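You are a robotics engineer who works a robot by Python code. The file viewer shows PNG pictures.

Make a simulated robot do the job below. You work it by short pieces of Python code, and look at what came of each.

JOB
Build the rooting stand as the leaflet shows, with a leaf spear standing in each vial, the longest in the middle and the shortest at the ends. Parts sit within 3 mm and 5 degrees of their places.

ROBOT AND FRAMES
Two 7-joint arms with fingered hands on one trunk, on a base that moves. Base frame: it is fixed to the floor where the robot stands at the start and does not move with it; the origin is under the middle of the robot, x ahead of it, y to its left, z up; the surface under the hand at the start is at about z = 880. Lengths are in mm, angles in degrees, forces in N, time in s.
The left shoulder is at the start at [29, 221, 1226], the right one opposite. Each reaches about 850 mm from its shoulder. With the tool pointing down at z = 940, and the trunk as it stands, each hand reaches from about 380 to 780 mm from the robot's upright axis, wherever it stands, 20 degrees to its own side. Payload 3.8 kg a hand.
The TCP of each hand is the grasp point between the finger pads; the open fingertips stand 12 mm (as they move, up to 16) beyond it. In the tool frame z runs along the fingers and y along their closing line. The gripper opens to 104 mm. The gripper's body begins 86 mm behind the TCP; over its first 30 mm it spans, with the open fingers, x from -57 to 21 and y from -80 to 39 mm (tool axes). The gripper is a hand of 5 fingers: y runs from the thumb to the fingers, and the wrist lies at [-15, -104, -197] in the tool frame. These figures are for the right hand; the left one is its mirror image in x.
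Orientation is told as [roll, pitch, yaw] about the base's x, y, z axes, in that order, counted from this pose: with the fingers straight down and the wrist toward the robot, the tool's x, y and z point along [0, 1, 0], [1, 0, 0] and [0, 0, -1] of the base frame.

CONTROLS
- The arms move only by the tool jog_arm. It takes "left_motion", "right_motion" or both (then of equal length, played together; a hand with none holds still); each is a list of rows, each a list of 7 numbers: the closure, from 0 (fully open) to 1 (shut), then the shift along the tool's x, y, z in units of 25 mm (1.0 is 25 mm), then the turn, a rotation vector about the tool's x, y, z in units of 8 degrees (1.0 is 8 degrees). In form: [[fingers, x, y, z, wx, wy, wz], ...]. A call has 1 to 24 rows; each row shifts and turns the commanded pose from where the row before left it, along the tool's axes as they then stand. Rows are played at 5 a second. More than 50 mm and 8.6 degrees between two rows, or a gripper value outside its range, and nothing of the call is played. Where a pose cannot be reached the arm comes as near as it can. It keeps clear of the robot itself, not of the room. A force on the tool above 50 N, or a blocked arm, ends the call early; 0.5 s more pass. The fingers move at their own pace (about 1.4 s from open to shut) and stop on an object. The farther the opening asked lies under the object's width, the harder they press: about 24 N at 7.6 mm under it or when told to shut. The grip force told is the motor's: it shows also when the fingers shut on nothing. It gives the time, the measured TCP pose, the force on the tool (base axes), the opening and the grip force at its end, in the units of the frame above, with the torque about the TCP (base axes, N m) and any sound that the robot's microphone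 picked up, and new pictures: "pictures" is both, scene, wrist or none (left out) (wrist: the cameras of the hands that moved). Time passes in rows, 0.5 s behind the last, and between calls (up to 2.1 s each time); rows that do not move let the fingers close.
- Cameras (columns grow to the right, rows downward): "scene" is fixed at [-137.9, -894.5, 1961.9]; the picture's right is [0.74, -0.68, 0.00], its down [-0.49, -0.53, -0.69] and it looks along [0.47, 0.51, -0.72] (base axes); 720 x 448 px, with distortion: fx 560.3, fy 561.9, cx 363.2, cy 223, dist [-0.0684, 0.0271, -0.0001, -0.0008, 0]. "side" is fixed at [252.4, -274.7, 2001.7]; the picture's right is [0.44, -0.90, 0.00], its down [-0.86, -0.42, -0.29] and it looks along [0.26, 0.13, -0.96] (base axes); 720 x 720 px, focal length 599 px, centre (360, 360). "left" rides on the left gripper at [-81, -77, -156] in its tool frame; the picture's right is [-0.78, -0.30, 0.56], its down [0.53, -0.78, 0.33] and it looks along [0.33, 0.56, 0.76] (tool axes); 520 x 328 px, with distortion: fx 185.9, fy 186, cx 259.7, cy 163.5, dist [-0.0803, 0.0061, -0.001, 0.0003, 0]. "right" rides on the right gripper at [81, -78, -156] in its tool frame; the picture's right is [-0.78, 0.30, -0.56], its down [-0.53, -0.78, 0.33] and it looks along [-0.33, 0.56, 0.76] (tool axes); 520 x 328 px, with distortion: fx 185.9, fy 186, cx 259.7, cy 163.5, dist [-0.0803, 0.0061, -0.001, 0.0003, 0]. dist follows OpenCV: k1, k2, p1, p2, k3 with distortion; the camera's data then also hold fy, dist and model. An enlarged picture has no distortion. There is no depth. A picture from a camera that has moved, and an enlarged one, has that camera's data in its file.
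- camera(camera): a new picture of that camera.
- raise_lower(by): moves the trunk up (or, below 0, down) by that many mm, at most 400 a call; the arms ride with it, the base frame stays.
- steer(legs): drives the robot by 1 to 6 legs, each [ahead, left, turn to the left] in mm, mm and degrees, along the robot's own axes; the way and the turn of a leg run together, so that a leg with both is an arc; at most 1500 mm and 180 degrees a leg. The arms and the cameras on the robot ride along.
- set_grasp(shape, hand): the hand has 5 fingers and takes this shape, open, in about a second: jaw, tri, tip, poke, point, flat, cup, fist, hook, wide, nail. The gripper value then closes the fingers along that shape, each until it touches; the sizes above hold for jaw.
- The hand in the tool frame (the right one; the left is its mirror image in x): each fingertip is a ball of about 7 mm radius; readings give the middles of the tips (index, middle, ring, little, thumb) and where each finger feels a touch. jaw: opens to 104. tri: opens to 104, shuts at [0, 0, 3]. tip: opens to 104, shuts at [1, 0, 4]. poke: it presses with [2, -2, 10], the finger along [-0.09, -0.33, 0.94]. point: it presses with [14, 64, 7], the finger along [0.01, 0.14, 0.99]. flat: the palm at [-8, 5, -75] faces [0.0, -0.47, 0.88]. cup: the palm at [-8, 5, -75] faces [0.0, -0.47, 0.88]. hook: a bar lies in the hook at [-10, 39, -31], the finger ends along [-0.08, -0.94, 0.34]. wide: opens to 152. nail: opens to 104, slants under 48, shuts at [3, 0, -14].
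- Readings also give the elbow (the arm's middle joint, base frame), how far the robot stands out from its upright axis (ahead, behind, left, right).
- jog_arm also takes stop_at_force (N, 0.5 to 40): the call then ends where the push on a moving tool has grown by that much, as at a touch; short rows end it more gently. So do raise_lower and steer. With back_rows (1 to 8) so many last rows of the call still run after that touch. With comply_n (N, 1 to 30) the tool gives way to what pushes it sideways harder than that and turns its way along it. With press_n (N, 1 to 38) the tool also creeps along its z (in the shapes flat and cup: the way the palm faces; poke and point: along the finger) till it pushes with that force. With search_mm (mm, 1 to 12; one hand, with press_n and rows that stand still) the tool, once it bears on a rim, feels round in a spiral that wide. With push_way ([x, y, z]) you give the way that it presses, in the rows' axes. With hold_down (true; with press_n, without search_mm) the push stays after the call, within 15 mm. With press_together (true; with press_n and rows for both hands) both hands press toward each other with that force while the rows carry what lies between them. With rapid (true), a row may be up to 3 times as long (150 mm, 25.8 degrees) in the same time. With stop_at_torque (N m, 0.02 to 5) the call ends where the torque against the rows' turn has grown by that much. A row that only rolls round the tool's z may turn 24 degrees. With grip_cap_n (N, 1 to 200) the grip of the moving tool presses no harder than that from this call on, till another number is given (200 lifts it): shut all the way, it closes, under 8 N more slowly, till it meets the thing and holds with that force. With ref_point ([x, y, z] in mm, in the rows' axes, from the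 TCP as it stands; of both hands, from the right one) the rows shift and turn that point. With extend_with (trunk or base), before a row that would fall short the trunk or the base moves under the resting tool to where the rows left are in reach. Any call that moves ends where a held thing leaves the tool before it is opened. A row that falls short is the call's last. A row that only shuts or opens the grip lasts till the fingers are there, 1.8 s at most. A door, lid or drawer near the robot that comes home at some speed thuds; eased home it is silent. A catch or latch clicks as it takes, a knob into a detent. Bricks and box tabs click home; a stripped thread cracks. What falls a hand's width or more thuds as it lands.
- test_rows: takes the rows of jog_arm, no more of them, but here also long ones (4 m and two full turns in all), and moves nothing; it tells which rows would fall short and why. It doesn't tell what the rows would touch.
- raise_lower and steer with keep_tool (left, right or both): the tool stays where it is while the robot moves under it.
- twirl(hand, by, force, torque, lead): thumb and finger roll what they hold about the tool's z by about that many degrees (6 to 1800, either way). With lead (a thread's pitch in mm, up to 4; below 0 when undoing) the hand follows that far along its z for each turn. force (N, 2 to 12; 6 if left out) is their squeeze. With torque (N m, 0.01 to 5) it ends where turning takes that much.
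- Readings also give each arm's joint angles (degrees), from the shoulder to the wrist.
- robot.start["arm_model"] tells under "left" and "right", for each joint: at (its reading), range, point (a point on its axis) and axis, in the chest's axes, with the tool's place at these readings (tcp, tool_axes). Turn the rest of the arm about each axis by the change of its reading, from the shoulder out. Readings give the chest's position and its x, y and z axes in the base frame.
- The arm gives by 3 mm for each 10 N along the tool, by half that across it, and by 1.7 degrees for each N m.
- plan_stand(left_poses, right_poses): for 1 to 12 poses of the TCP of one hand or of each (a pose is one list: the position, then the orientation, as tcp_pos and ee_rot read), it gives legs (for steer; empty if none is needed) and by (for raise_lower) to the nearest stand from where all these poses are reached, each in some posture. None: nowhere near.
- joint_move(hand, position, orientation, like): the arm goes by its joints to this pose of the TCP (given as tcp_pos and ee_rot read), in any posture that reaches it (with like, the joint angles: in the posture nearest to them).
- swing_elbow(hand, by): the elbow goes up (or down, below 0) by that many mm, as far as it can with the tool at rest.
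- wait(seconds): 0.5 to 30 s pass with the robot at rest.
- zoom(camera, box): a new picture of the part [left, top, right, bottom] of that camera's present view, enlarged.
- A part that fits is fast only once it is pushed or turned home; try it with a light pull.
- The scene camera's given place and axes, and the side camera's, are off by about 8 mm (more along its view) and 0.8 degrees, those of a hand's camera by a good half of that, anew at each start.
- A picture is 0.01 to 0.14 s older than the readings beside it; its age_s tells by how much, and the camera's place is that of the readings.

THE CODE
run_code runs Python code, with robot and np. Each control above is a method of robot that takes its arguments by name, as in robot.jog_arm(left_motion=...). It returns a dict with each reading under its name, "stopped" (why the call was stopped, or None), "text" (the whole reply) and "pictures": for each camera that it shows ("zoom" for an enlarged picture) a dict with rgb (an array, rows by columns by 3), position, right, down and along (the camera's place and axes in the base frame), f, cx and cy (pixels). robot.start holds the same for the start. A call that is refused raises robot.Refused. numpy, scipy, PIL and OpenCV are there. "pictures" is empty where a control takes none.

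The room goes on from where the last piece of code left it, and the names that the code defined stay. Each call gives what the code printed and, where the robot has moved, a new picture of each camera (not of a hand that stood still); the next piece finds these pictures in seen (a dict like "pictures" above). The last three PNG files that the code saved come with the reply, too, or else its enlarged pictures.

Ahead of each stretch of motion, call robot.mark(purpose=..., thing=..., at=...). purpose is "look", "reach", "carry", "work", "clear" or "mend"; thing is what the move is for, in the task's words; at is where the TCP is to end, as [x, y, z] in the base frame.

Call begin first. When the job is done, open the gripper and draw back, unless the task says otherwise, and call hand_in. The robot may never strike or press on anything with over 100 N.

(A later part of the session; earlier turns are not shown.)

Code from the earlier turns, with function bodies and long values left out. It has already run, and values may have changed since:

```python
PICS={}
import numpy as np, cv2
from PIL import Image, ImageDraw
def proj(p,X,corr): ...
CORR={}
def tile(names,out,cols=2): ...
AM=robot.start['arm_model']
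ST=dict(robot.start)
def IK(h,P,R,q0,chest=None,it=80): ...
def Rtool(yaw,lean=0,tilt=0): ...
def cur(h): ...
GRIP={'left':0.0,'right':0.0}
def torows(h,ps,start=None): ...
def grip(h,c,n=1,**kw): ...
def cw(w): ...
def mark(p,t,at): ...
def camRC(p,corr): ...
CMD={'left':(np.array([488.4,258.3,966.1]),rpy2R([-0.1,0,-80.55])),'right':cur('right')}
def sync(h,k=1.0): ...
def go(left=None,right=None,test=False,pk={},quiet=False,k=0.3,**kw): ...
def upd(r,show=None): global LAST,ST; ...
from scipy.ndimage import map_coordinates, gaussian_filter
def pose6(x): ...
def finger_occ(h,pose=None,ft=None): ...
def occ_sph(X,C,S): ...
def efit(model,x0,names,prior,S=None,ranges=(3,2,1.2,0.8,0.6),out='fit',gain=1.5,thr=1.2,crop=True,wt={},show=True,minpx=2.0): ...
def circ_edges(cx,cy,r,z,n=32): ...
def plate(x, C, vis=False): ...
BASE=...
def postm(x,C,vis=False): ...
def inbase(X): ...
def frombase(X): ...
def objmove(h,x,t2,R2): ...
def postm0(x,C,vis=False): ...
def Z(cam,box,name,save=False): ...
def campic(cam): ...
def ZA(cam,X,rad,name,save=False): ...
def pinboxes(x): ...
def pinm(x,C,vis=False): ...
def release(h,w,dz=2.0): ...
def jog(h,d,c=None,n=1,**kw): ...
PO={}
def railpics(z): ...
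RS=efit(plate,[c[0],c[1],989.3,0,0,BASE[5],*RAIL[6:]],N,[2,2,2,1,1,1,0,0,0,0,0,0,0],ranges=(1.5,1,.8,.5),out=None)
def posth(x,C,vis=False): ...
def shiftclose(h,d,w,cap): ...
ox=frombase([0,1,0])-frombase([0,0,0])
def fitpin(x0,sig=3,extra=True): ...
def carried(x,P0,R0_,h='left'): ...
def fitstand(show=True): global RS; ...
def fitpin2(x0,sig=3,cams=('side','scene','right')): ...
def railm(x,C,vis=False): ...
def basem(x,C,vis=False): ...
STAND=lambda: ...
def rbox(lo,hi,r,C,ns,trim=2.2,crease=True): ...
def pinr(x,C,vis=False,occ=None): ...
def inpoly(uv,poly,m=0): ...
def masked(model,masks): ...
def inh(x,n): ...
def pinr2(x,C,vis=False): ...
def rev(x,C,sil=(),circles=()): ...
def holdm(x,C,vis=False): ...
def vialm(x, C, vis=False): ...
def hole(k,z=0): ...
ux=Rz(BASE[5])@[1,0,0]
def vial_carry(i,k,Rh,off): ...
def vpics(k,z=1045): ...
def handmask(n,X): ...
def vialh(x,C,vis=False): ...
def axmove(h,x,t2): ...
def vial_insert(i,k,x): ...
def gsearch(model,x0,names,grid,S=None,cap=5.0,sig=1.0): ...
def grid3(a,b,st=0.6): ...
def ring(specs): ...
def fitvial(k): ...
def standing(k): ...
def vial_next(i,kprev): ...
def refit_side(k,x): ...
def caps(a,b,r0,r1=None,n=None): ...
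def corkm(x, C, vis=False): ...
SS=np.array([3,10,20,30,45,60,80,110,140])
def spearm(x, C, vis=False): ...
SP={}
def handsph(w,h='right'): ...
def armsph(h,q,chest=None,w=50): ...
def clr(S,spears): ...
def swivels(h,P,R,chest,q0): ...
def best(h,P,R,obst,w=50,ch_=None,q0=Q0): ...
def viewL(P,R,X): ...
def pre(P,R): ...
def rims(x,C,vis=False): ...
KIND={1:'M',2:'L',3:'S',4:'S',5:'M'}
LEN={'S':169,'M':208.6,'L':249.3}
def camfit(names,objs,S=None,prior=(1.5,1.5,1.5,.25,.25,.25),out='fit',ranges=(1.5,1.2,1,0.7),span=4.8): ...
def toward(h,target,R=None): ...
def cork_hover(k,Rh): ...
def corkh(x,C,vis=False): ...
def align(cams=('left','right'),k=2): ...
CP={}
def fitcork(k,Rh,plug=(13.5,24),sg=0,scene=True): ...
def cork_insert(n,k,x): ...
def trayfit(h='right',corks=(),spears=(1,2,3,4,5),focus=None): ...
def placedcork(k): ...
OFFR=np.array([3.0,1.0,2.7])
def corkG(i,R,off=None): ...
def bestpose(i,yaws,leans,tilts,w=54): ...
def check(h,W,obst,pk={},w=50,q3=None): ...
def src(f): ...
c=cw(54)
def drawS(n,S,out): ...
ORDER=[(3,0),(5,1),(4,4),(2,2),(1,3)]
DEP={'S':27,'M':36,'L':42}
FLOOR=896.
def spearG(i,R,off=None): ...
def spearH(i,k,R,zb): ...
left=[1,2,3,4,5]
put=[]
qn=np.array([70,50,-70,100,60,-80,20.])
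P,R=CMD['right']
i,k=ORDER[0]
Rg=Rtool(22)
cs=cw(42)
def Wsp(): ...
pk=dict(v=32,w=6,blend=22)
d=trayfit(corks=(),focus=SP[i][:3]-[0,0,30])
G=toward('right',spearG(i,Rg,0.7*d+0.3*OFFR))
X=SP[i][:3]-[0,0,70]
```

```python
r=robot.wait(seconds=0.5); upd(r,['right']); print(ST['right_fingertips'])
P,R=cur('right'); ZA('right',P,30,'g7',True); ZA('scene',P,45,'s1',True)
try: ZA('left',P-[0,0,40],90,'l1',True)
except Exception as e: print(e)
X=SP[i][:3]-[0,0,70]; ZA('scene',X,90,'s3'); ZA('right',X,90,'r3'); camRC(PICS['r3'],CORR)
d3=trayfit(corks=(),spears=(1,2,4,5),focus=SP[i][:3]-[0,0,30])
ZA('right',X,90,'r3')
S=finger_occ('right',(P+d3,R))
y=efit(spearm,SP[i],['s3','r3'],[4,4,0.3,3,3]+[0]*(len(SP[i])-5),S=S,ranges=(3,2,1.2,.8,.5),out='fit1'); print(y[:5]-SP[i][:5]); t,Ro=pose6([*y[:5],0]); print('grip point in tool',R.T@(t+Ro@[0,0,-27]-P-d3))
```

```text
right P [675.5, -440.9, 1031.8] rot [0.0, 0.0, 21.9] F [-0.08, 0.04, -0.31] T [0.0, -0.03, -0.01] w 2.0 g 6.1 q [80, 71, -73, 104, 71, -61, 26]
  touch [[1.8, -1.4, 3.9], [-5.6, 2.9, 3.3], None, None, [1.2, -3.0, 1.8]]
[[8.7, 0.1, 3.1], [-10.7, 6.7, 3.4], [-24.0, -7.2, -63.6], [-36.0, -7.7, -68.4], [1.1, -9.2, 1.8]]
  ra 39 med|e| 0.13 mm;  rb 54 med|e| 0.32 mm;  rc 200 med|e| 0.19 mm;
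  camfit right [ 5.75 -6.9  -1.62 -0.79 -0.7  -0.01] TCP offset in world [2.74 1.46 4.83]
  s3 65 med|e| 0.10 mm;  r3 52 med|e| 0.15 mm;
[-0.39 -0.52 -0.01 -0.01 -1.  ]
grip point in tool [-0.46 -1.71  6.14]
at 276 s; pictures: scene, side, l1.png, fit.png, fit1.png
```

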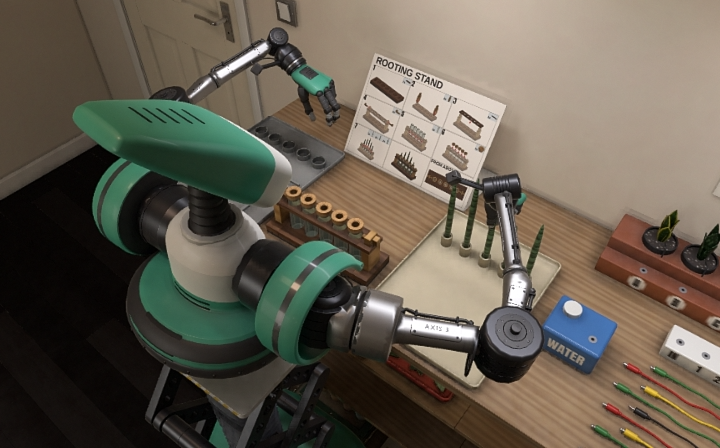

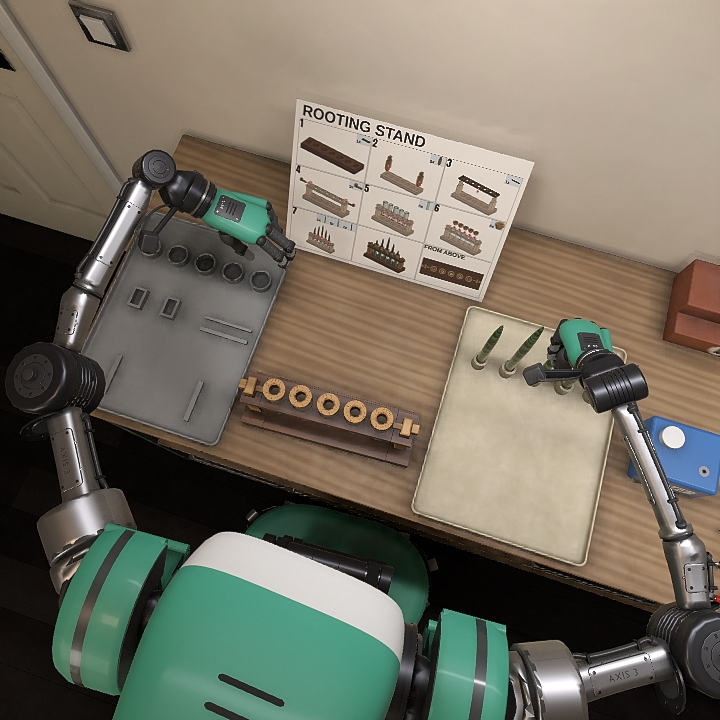

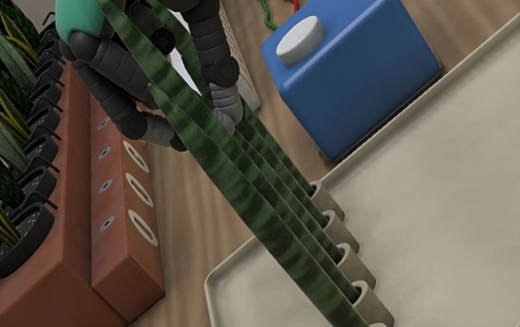

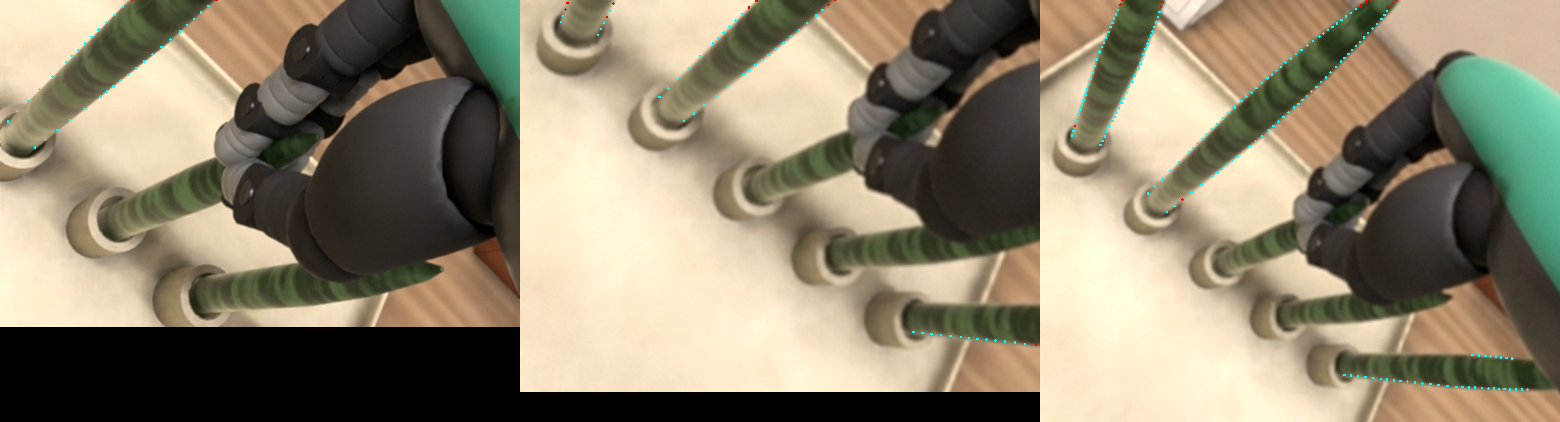

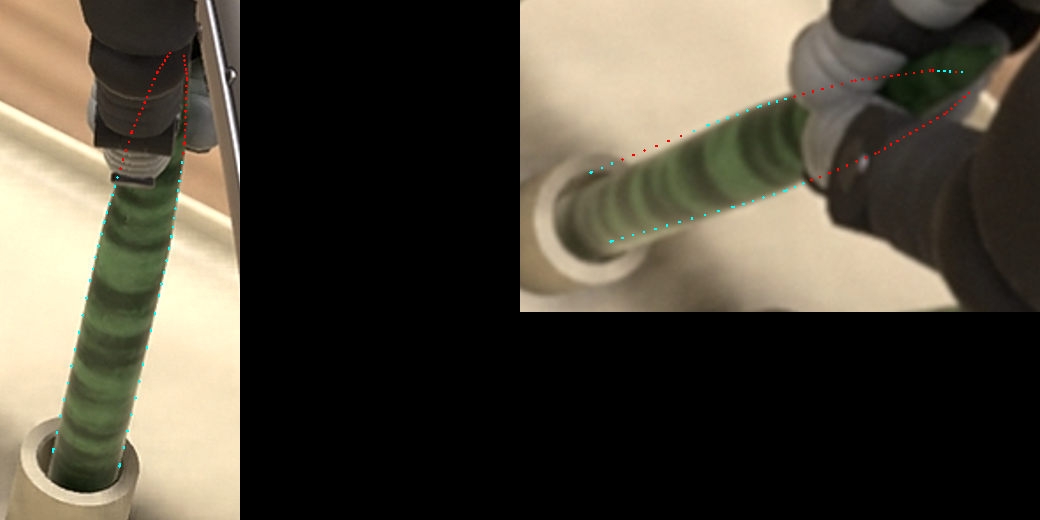

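```python
P,R=CMD['right']; Rh=Rtool(20); H=spearH(i,k,Rh,1030.); print(H)
ZA('right',cur('right')[0],45,'h0'); a0=PICS['h0']['rgb']
mark('carry','short spear',spearH(i,k,Rh,FLOOR))
r=go(right=[(P+[0,0,20],R,1)],pk=dict(v=8,w=3),k=0.0); print(ST['right_fingertips'])
r=robot.camera(camera='right')
ZA('right',cur('right')[0],45,'h1')
tile([Image.fromarray(np.clip(PICS[n]['rgb']*1.8,0,255).astype(np.uint8)) for n in('h0','h1')],'h01',2)
ZA('scene',X,90,'s1',True)
```

```text
[ 412.1   -37.57 1173.51]
right P [676.8, -441.4, 1051.5] rot [0.0, 0.0, 21.9] F [-0.5, -0.1, 0.3] T [-0.02, -0.05, 0.02] w 0.1 g 8.0 q [82, 70, -72, 104, 73, -64, 26]
  touch [[3.0, -2.8, 2.8], [-5.9, 1.7, 5.7], None, None, [1.4, -3.2, 3.4]]
  meas-cmd [ 1.47 -0.03 -0.37]
[[7.9, -1.1, 2.4], [-8.5, 6.0, 4.7], [-25.0, -5.2, -65.5], [-37.2, -4.8, -69.7], [0.5, -9.2, 1.1]]
at 278 s; pictures: scene, right, side, h01.png, s1.png
```

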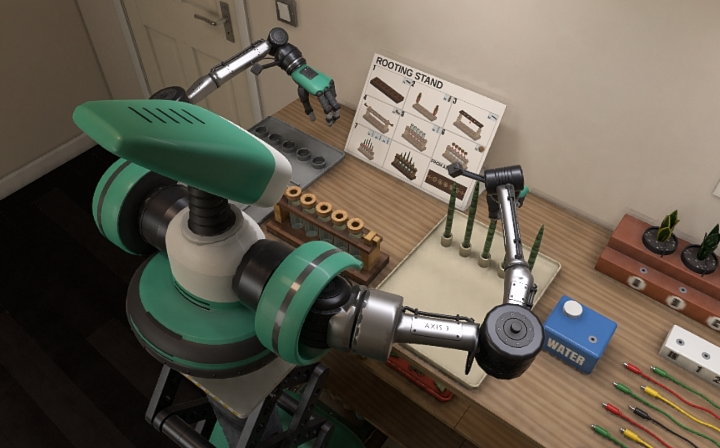

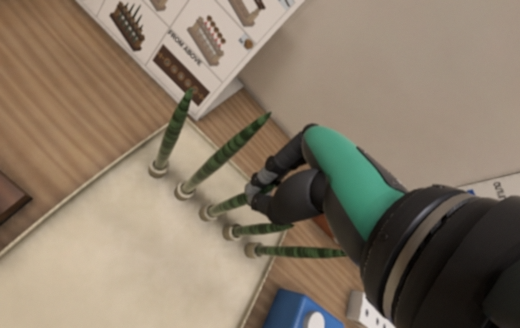

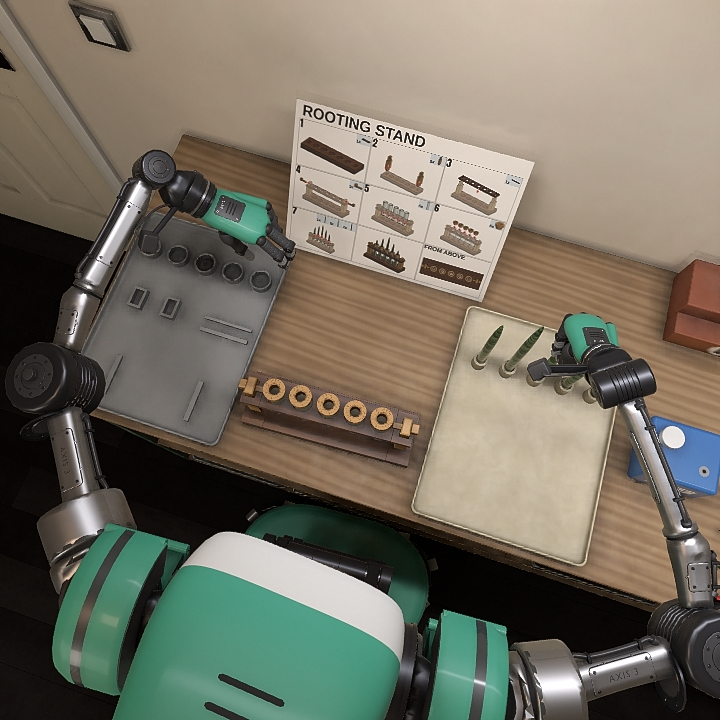

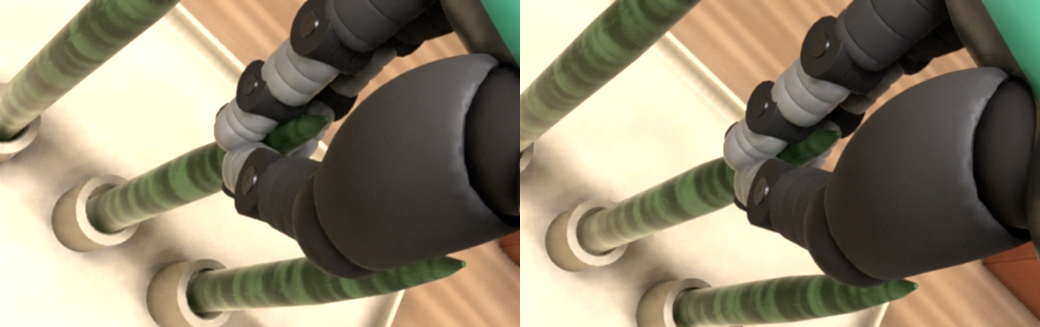

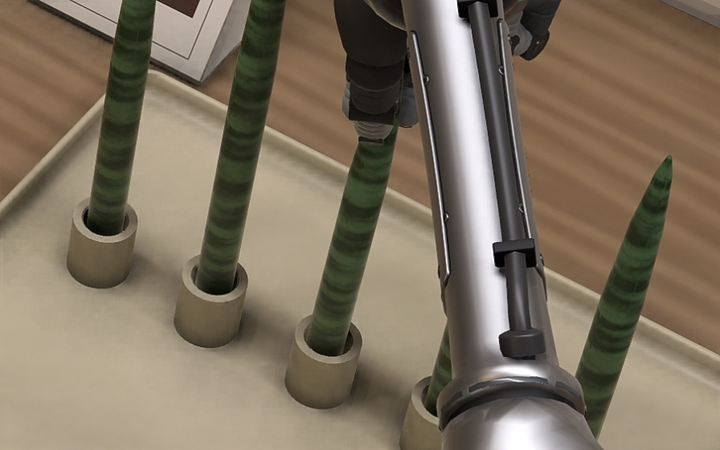

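```python
def spearh(x,C,vis=False):
    # origin at the bottom; x[5] length, x[6:] radii at SS from the tip
    L=x[5]; s=np.r_[SS[1:],L-1.5]; r=np.r_[x[7:],x[-1]]
    P,T,V=rev(x,C,[(r[j],L-s[j],r[j+1],L-s[j+1],6 if j<len(s)-2 else 12) for j in range(len(s)-1)],[(r[-1],0,28,'near')])
    return V if vis else (P,T)
def carry_path(i,k,Rh,zb=1031.):
    P,R=CMD['right']; H=spearH(i,k,Rh,zb); top=H[2]
    A=P+[0,0,42-(P[2]-(SP[i][2]-DEP[KIND[i]]))]; B=A-ux*85+[0,0,40]
    E=H+ux*55-ox*35+[0,0,14]; M=0.5*(B+E)+ux*8; M[2]=top+5
    return [(A,R,1),(B,R,1),(M,Rh,1),(E,Rh,1),(H+[0,0,9],Rh,1),(H,Rh,1)]
W=carry_path(i,k,Rh); pk=dict(v=27,w=4,blend=20); print([w[0].round().tolist() for w in W])
LEFT=[1,2,4,5]
ps=check('right',W,[SP[j][:3] for j in LEFT],pk,12)
print([ (inbase(p[0]-[0,0,LEN[KIND[i]]-DEP[KIND[i]]]).round().tolist()) for p in ps[-12:]])
```

```text
[[675.0, -441.0, 1073.0], [592.0, -459.0, 1113.0], [540.0, -258.0, 1180.0], [473.0, -61.0, 1189.0], [412.0, -38.0, 1184.0], [412.0, -38.0, 1175.0]]
check: 25 rows, joint margin 20, error 0.0, max q2 81, clearance [28, 26, 27, 40, 53, 50, 46, 48, 60, 75, 94, 116, 137, 154, 170, 189, 209, 230, 253, 275, 277, 285, 292, 295, 293]
[[78.0, -122.0, 130.0], [74.0, -96.0, 131.0], [71.0, -70.0, 132.0], [68.0, -43.0, 133.0], [65.0, -17.0, 135.0], [61.0, 9.0, 136.0], [58.0, 35.0, 137.0], [49.0, 60.0, 137.0], [29.0, 76.0, 136.0], [12.0, 87.0, 133.0], [1.0, 93.0, 130.0], [0.0, 94.0, 124.0]]
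at 278 s; pictures: none, as the robot has not moved
```

```python
pk=dict(v=29,w=4,blend=20)
mark('carry','short spear',spearH(i,k,Rh,FLOOR))
r=go(right=W,pk=pk,k=0.2); print(ST['right_fingertips'])
P,R=cur('right'); B=P+OFFR+R@[-2,-1,3.4]-[0,0,LEN['S']-DEP['S']]
ZA('left',B+[0,0,55],110,'l1',True); ZA('right',B+[0,0,40],70,'r1',True); ZA('scene',B+[0,0,50],110,'s1',True)
```

```text
right P [411.5, -35.7, 1175.3] rot [0.2, 0.2, 20.1] F [0.4, 0.7, -0.4] T [-0.02, -0.02, -0.01] w 0.1 g 7.9 q [113, 2, -80, 101, 74, -97, 89]
  touch [[3.0, -2.7, 2.2], [-5.8, 2.4, 4.4], None, None, [0.3, -1.9, 2.6]]
  meas-cmd [-0.6   1.87  0.79]
[[8.0, -2.7, 1.7], [-8.5, 6.0, 4.7], [-25.0, -5.2, -65.5], [-37.2, -4.8, -69.7], [0.8, -7.9, 2.1]]
at 283 s; pictures: scene, right, side, l1.png, r1.png, s1.png
```

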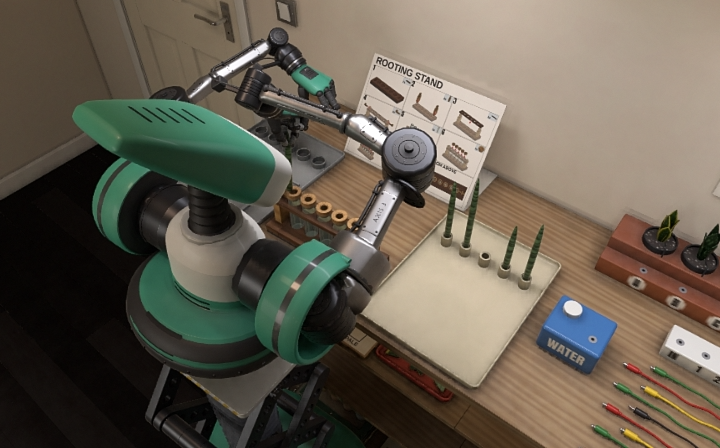

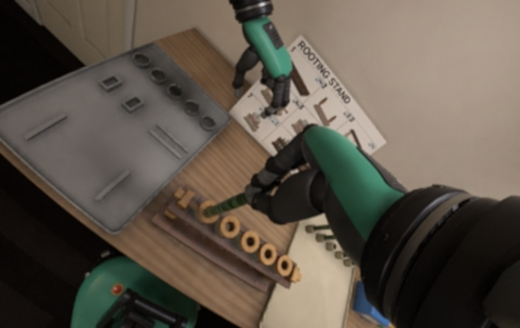

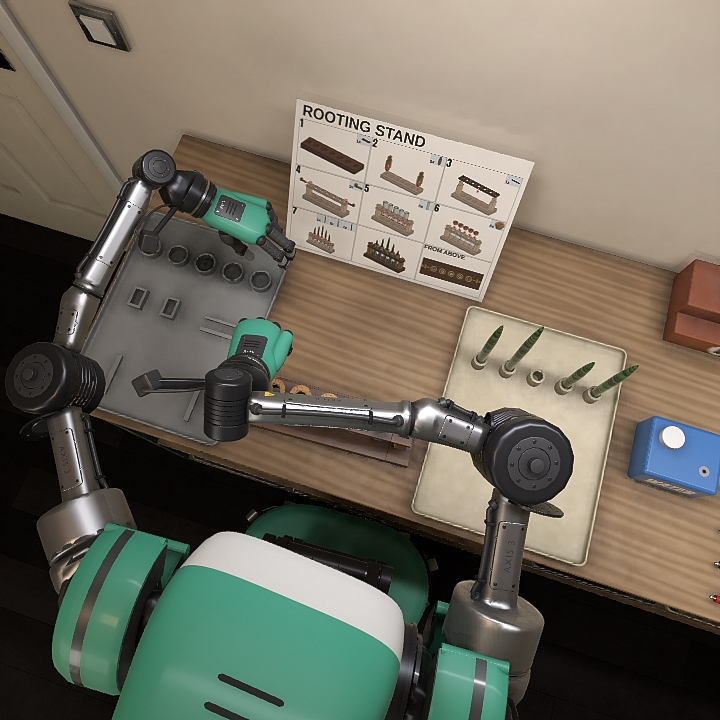

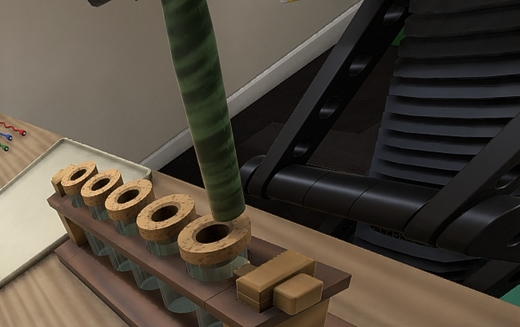

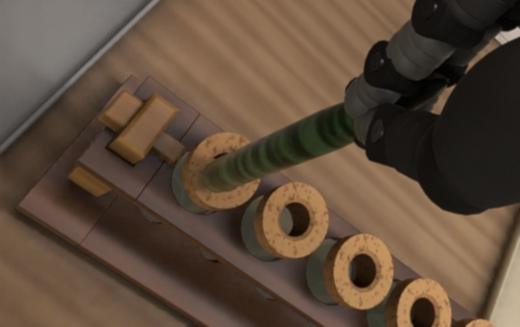

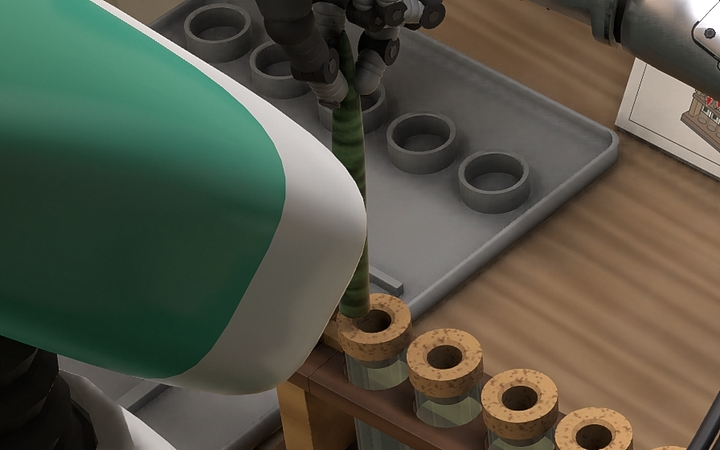

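```python
def escore(model,x,names,S=None,cap=5.,cache={}):
    sc=0
    for n in names:
        p=PICS[n]
        if '_g' not in p:
            im=np.sqrt(p['rgb'].astype(float))*16; p['_g']=(gaussian_filter(im,(1.2,1.2,0),order=(0,1,0)),gaussian_filter(im,(1.2,1.2,0),order=(1,0,0)))
        gx,gy=p['_g']; R,C=camRC(p,CORR); X,T=model(x,C); v=model(x,C,True)&~occ_sph(X,C,S); X=X[v];T=T[v]
        uv=proj(p,X,CORR); t=proj(p,X+0.1*T,CORR)-uv; t/=np.linalg.norm(t,axis=1)[:,None]; nr=np.c_[-t[:,1],t[:,0]]; q=uv-0.5
        g=sum((map_coordinates(gx[...,c_],[q[:,1],q[:,0]],order=1)*nr[:,0]+map_coordinates(gy[...,c_],[q[:,1],q[:,0]],order=1)*nr[:,1])**2 for c_ in range(3))
        sc+=np.minimum(np.sqrt(g/3),cap).mean()
    return sc
def spx(i,g,b,dep):
    "pose vector of spear i through grip point g, with the axis toward b"
    a=(g-b)/np.linalg.norm(g-b); L=LEN[KIND[i]]
    return np.r_[g-a*(L-dep),np.degrees(-np.arcsin(a[1])),np.degrees(np.arctan2(a[0],a[2])),L,SP[i][6:]]
def fitspear(i,k,cams=('left','right','scene'),span=16,x0=None,bottom=True):
    P,R=cur('right'); d=align(k=k); L=LEN[KIND[i]]; dep=DEP[KIND[i]]; g=P+d+R@[-2.3,-0.5,3.4]; b=g-[0,0,L-dep]
    N=[]
    for cam in cams:
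        for n,X,r_ in ((cam[:2]+'A',0.5*(g+b),(L-dep)*0.62),(cam[:2]+'B',b+[0,0,12],42)):
            try: ZA(cam,X,r_*(0.7 if (cam=='right' and n[-1]=='A') else 1),n); N.append(n)
            except (robot.Refused,ValueError): pass
    S=finger_occ('right',(P+d,R))
    if x0 is None:
        NA=[n for n in N if n[-1]=='A']; gs=np.arange(-span,span+.1,2.)
        c=[spx(i,g,b+[u,v_,0],dep) for u in gs for v_ in gs]; x0=c[int(np.argmax([escore(spearh,y,NA,S) for y in c]))]
        x0[:3]+=gsearch(spearh,x0,N,grid3(2.4,4.8),S)
    x=efit(spearh,x0,N,[3,3,3,2,2]+[0]*(len(x0)-5),S=S,ranges=(2,1.2,.8,.5),gain=1.7)
    t,Ro=pose6([*x[:5],0]); gp=t+Ro@[0,0,L-dep]
    print('spear',x[:5],'bottom - bore',t-CP[k][:3],'grip in tool',R.T@(gp-P-d)); return x
x=fitspear(i,k)
```

```text
lw 1266 med|e| 0.29 mm;  lw2 900 med|e| 0.12 mm;
  camfit left [-0.93  0.47 -0.03 -0.09  0.02  0.05] TCP offset in world [0.99 0.63 0.21]
  rw 1005 med|e| 0.22 mm;  rw2 563 med|e| 0.13 mm;
  camfit right [ 3.01 -0.86  1.4  -0.14 -0.32 -0.14] TCP offset in world [ 2.12 -1.12  0.21]
  leA 78 med|e| 0.33 mm;  leB 45 med|e| 0.16 mm;  riA 55 med|e| 0.17 mm;  riB 49 med|e| 0.15 mm;  scA 68 med|e| 0.21 mm;  scB 55 med|e| 0.20 mm;
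spear [ 404.86  -33.63 1032.13    1.53    3.93] bottom - bore [-8.4   3.78  9.98] grip in tool [-0.91  0.7   1.76]
at 283 s; pictures: fit0.png, fit.png
```

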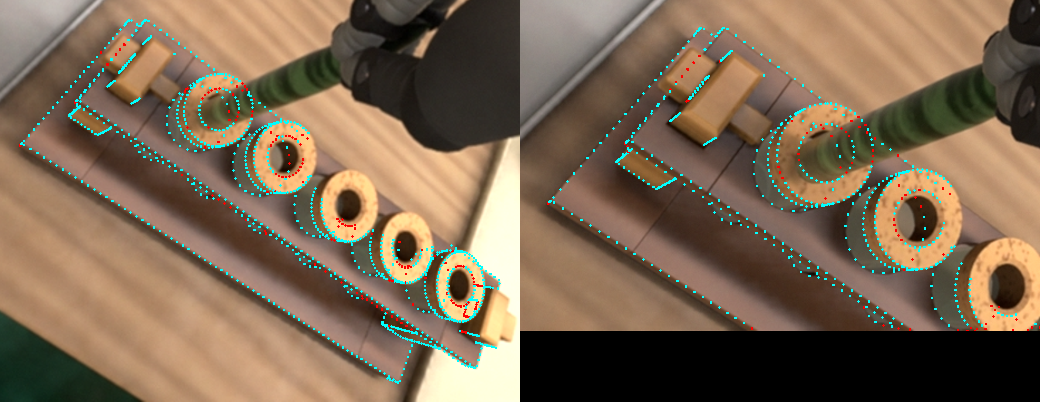

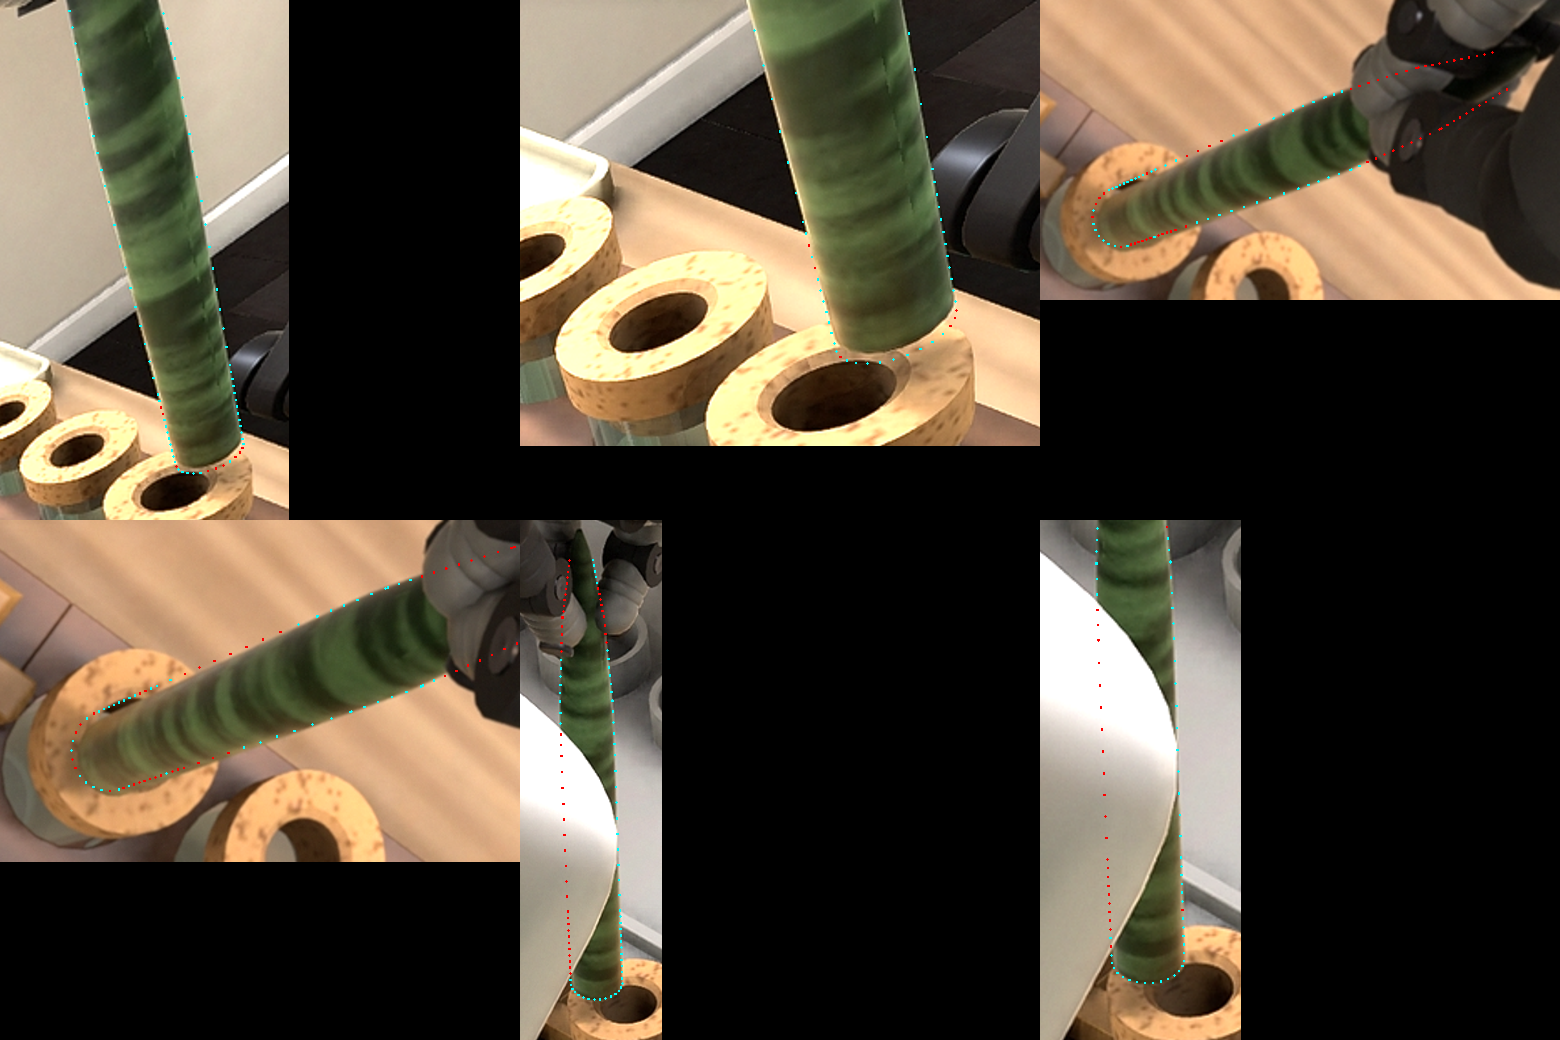

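```python
N=['leA','leB','riA','riB','scA','scB']; P,R=cur('right'); S=finger_occ('right',(P+OFFR*.6,R))
y=x.copy(); y[:3]+=[-0.6,-0.7,1.2]
y=efit(spearh,y,N,[3,3,3,2,2]+[0]*(len(x)-5),S=S,ranges=(1,.8,.5),gain=1.7,out=None); print(y[:5], escore(spearh,y,N,S),escore(spearh,x,N,S))
if escore(spearh,y,N,S)>escore(spearh,x,N,S): x=y
P1,R1=axmove('right',x,[*CP[k][:2],CP[k][2]+4.5]); print(P1-CMD['right'][0])
mark('carry','short spear',spearH(i,k,Rh,FLOOR))
P0,R0_=cur('right')
r=go(right=[(P1,R1,1)],pk=dict(v=4,w=1.6),k=0.0)
y=carried(np.r_[x[:5],0],P0,R0_,'right'); x0=x.copy(); x0[:5]=y[:5]; print(x0[:5])
x=fitspear(i,k,span=6)
```

```text
leA 86 med|e| 0.30 mm;  leB 49 med|e| 0.12 mm;  riA 76 med|e| 0.18 mm;  riB 76 med|e| 0.10 mm;  scA 66 med|e| 0.26 mm;  scB 56 med|e| 0.29 mm;
[ 404.36  -35.03 1033.28    0.74    4.26] 22.850208856959892 19.80267502678868
[-1.62 -0.56 -6.44]
right P [410.4, -37.3, 1168.3] rot [-2.0, -3.6, 20.2] F [-0.3, -0.2, 0.4] T [0.0, 0.01, 0.01] w 0.1 g 8.5 q [114, 2, -82, 103, 71, -98, 90]
  touch [[3.2, -1.7, 2.9], [-5.7, 2.7, 5.3], None, None, [-0.2, -1.3, 2.9]]
  meas-cmd [0.04 0.45 0.07]
[ 413.99  -38.51 1026.15   -0.02   -0.07]
  lw 1249 med|e| 0.30 mm;  lw2 869 med|e| 0.12 mm;
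  camfit left [-0.85  0.28 -0.22 -0.09  0.    0.06] TCP offset in world [0.8  0.61 0.4 ]
  rw 1081 med|e| 0.22 mm;  rw2 603 med|e| 0.13 mm;
  camfit right [ 4.2  -0.86  1.75 -0.15 -0.34 -0.06] TCP offset in world [ 2.88 -1.86  0.78]
  leA 94 med|e| 0.25 mm;  leB 53 med|e| 0.12 mm;  riA 81 med|e| 0.21 mm;  riB 78 med|e| 0.10 mm;  scA 74 med|e| 0.30 mm;  scB 65 med|e| 0.22 mm;
spear [ 413.38  -38.69 1018.37   -0.09    0.24] bottom - bore [ 0.12 -1.28 -3.77] grip in tool [0.71 0.35 8.72]
at 284 s; pictures: scene, right, side, fit0.png, fit.png
```

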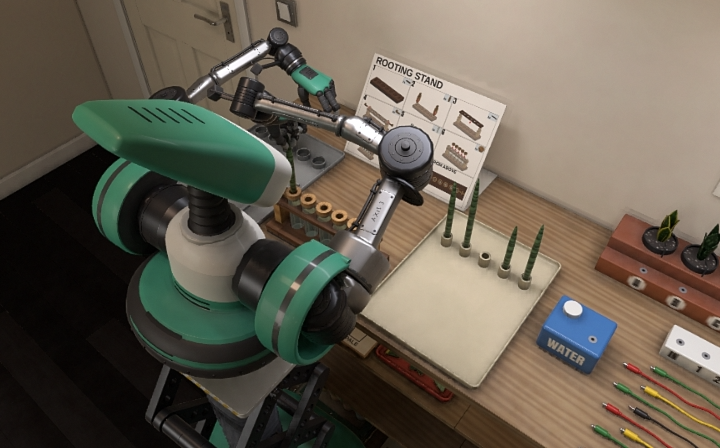

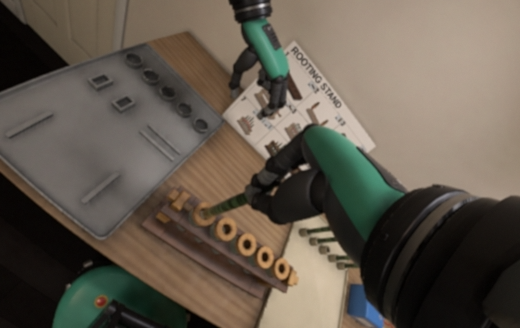

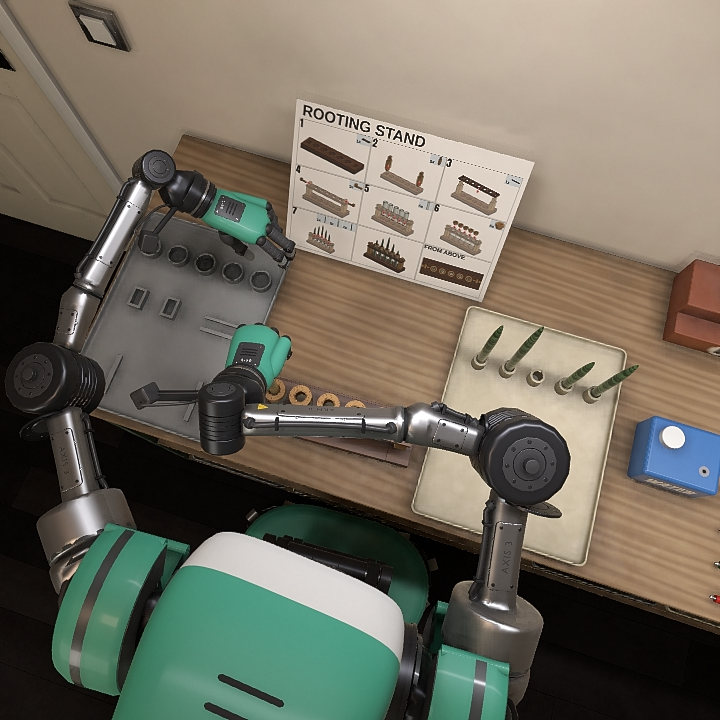

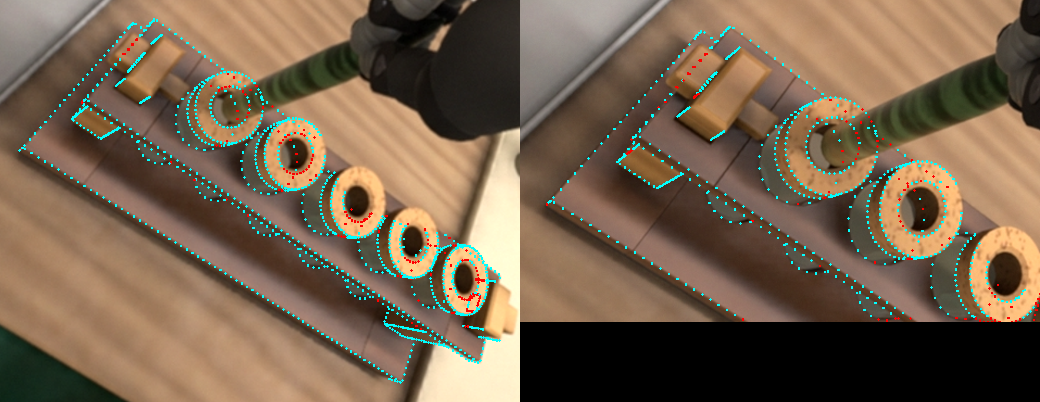

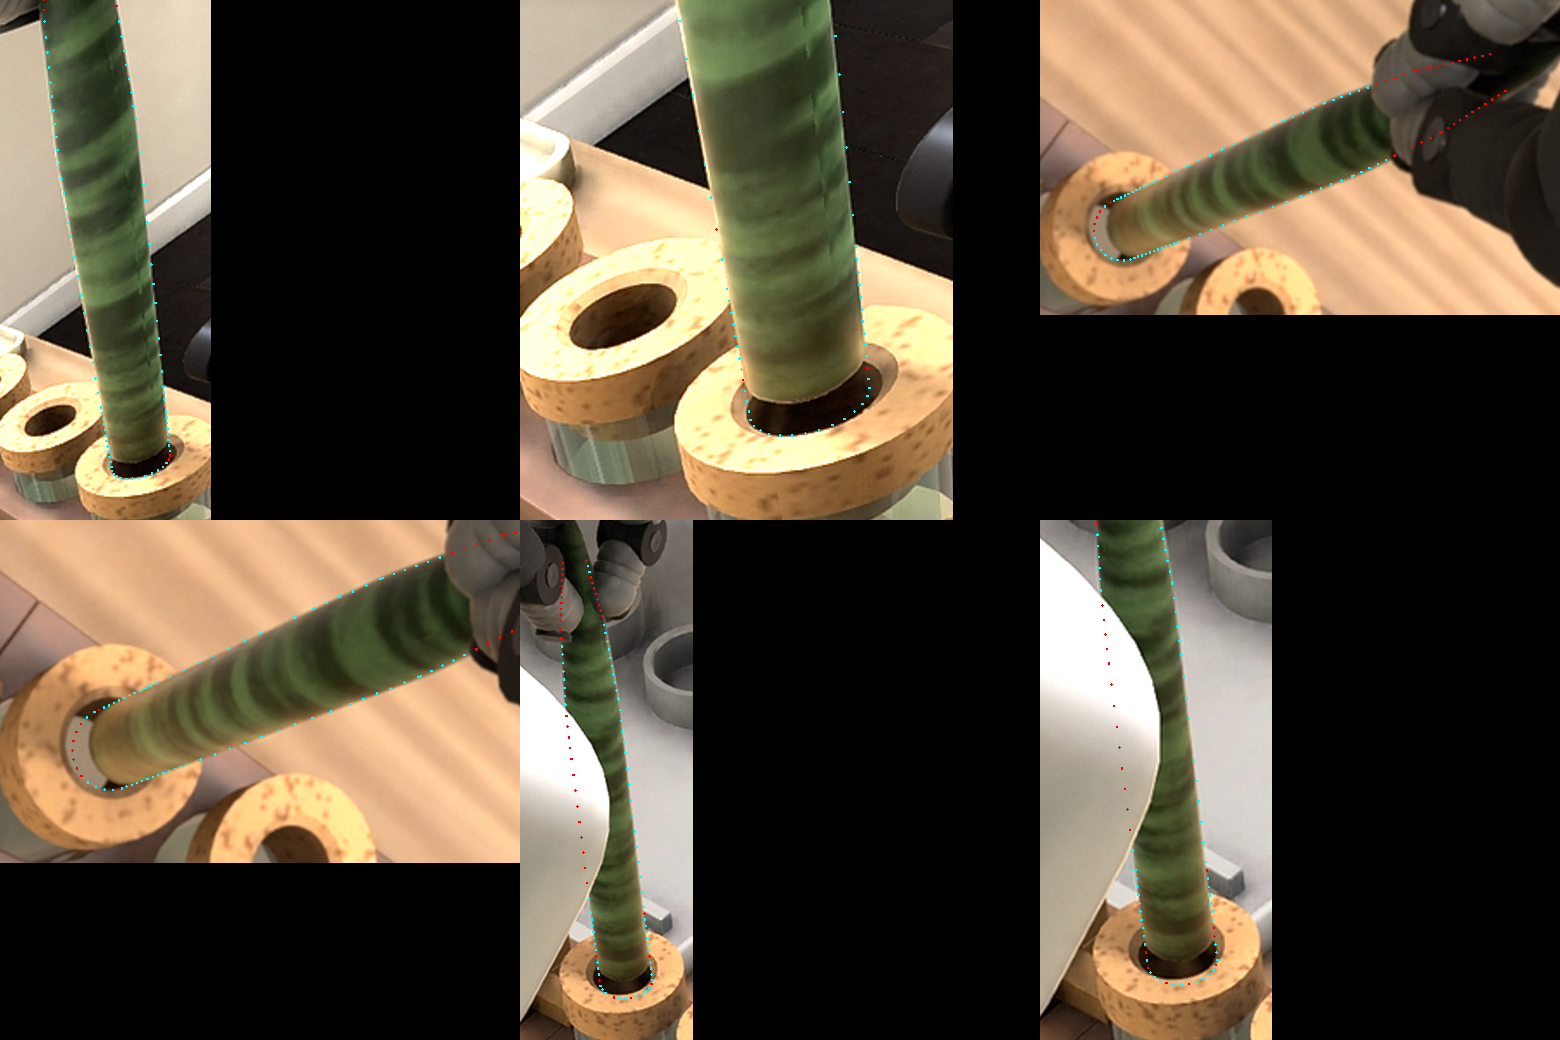

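```python
def gorows(h,ps,k=0.0,**kw):
    r=robot.jog_arm(**{h+'_motion':torows(h,ps,CMD[h])},**kw); GRIP[h]=ps[-1][2]; CMD[h]=ps[-1][:2]; upd(r,[h])
    print('  meas-cmd',cur(h)[0]-CMD[h][0],'stopped',r.get('stopped')); sync(h,1.0 if r.get('stopped') else k); return r
def spear_down(x,k,zend=904.):
    t,Ro=pose6([*x[:5],0]); z=x[2]; zs=[]
    for st in(2.5,2.5,3,5,8): z-=st; zs.append(z)
    n=int(np.ceil((z-zend-5)/12)); zs+=list(np.linspace(z,zend+5,n+1)[1:])+[zend+1.5,zend]
    ps=[(*axmove('right',x,[*CP[k][:2],z_]),1.0) for z_ in zs]
    return gorows('right',ps,stop_at_force=3)
x=np.r_[x[:2],1026.2,x[3:]]
P0,R0_=cur('right'); mark('carry','short spear',spearH(i,k,Rh,FLOOR))
r=spear_down(x,k); print(ST['right_fingertips'])
y=carried(np.r_[x[:5],0],P0,R0_,'right'); print(y)
X=np.r_[CP[k][:2],960]; ZA('left',X,90,'l1',True); ZA('right',X,70,'r1',True); ZA('scene',X,90,'s1',True)
```

```text
right P [410.0, -36.9, 1043.7] rot [-2.4, -3.8, 20.0] F [-0.3, -0.1, -0.2] T [-0.05, 0.0, 0.03] w 0.1 g 7.7 q [106, 0, -95, 108, 60, -91, 100]
  touch [[2.7, -1.3, 3.4], [-6.1, 2.2, 4.5], None, None, [-0.3, -2.1, 2.9]]
  meas-cmd [ 0.36 -0.21 -2.32] stopped None
[[7.0, -3.2, 1.3], [-8.5, 6.0, 4.7], [-25.0, -5.2, -65.5], [-37.2, -4.8, -69.7], [0.8, -7.9, 2.1]]
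[413.78 -39.07 901.63  -0.4   -0.08  -0.23]
at 290 s; pictures: scene, right, side, l1.png, r1.png, s1.png
```

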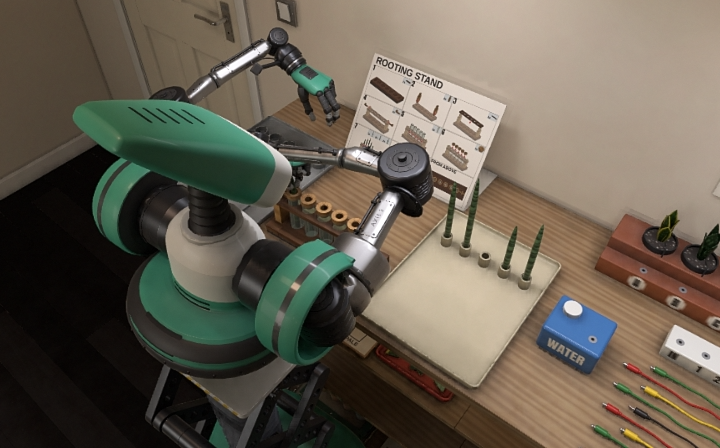

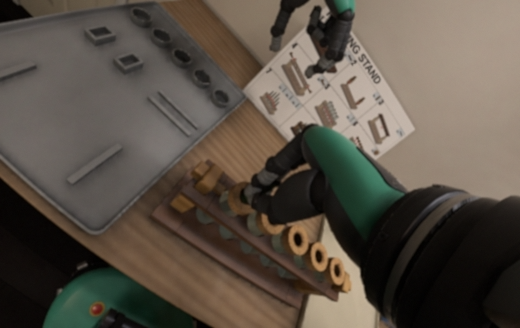

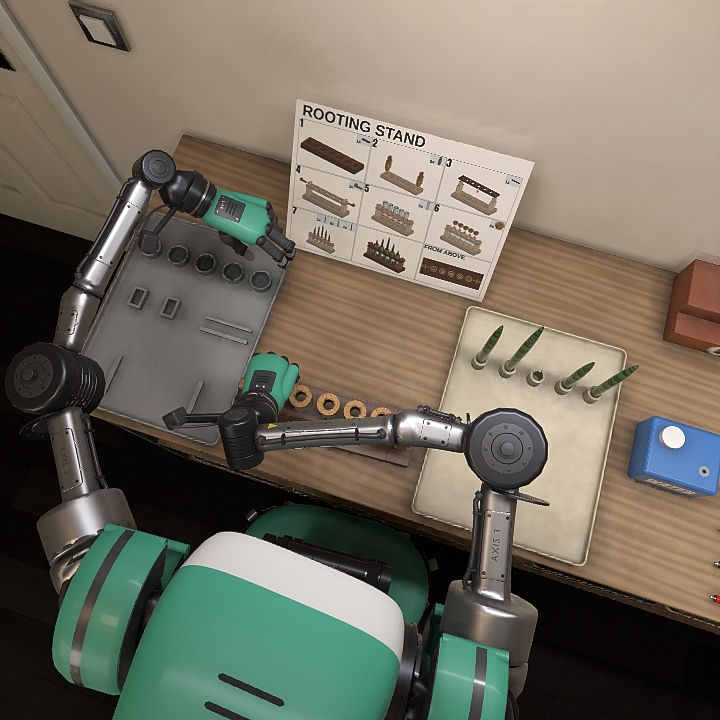

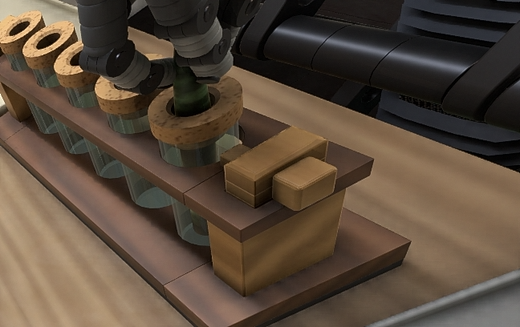

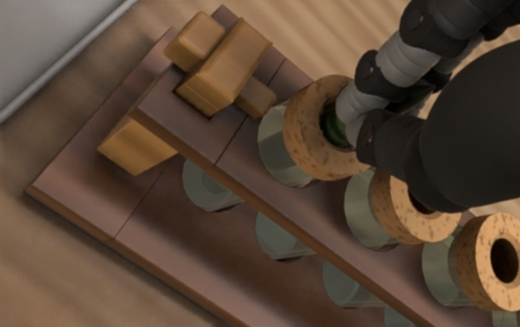

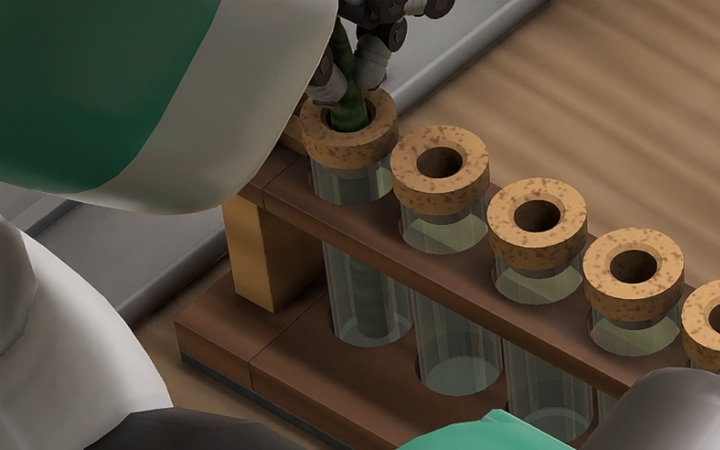

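```python
def spearlow(x,C,vis=False):
    # the part inside the vial
    P,T,V=rev(x,C,[(7.9,3,7.9,62,24)],[(7.9,0,28,'near')])
    return V if vis else (P,T)
def railocc(X,C):
    "points hidden by the rail"
    Xb=np.array([inbase(p) for p in X]); Cb=inbase(C); out=np.zeros(len(X),bool)
    for z in RAILZ:
        s=(z-Xb[:,2])/(Cb[2]-Xb[:,2]); Q=Xb+(Cb-Xb)*s[:,None]; out|=(s>0)&(np.abs(Q[:,0])<RAILW+1)
    return out
print(RS, PO, BASE, hole(0)); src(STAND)
d=align(k=k)
X=np.r_[CP[k][:2],915]; ZA('left',X,40,'lb'); ZA('right',X,40,'rb'); ZA('scene',X,40,'sb')
def show(names,model,x,gain=2.6,out='ov'):
    ims=[]
    for n in names:
        p=PICS[n]; R_,C=camRC(p,CORR); im=Image.fromarray(np.clip(p['rgb']*gain,0,255).astype(np.uint8)); D=ImageDraw.Draw(im)
        Xm,_=model(x,C); v_=model(x,C,True)
        for a,b in proj(p,Xm[v_],CORR): D.ellipse([a-1,b-1,a+.5,b+.5],fill=(255,0,0))
        ims.append(im)
    tile(ims,out,3)
show(['lb','rb','sb'],spearlow,y)
```

```text
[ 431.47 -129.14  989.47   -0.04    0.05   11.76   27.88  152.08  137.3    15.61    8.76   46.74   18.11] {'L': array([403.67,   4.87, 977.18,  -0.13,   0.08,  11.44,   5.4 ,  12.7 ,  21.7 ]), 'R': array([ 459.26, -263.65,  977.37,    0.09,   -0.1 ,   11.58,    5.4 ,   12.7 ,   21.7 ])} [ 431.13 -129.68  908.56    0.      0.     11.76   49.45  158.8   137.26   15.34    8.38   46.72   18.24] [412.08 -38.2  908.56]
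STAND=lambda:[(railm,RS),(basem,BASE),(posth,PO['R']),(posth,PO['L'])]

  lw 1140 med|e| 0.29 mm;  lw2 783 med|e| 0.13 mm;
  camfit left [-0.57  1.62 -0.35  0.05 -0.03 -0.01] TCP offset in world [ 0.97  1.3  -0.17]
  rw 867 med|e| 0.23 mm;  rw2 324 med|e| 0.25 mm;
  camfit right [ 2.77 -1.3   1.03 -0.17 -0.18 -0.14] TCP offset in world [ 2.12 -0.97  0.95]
at 290 s; pictures: fit0.png
```

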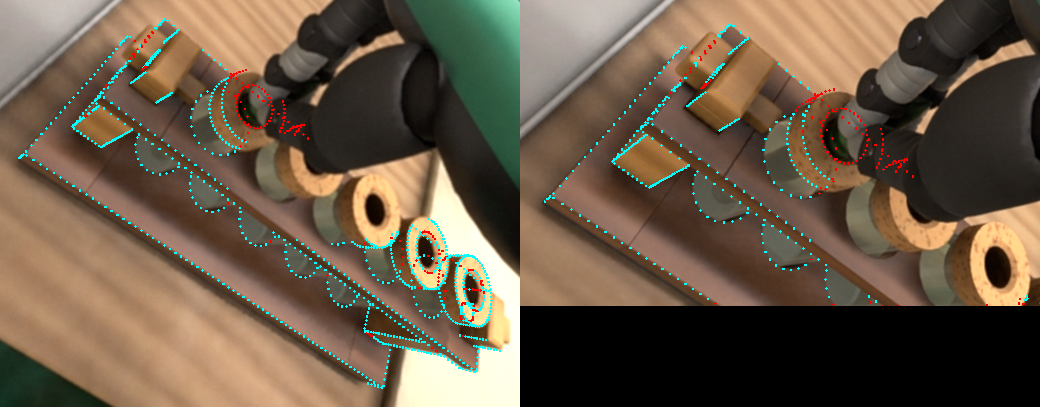

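```python
show(['lb','rb','sb'],spearlow,y,out='ovA')
```

```text
at 290 s; pictures: none, as the robot has not moved
```

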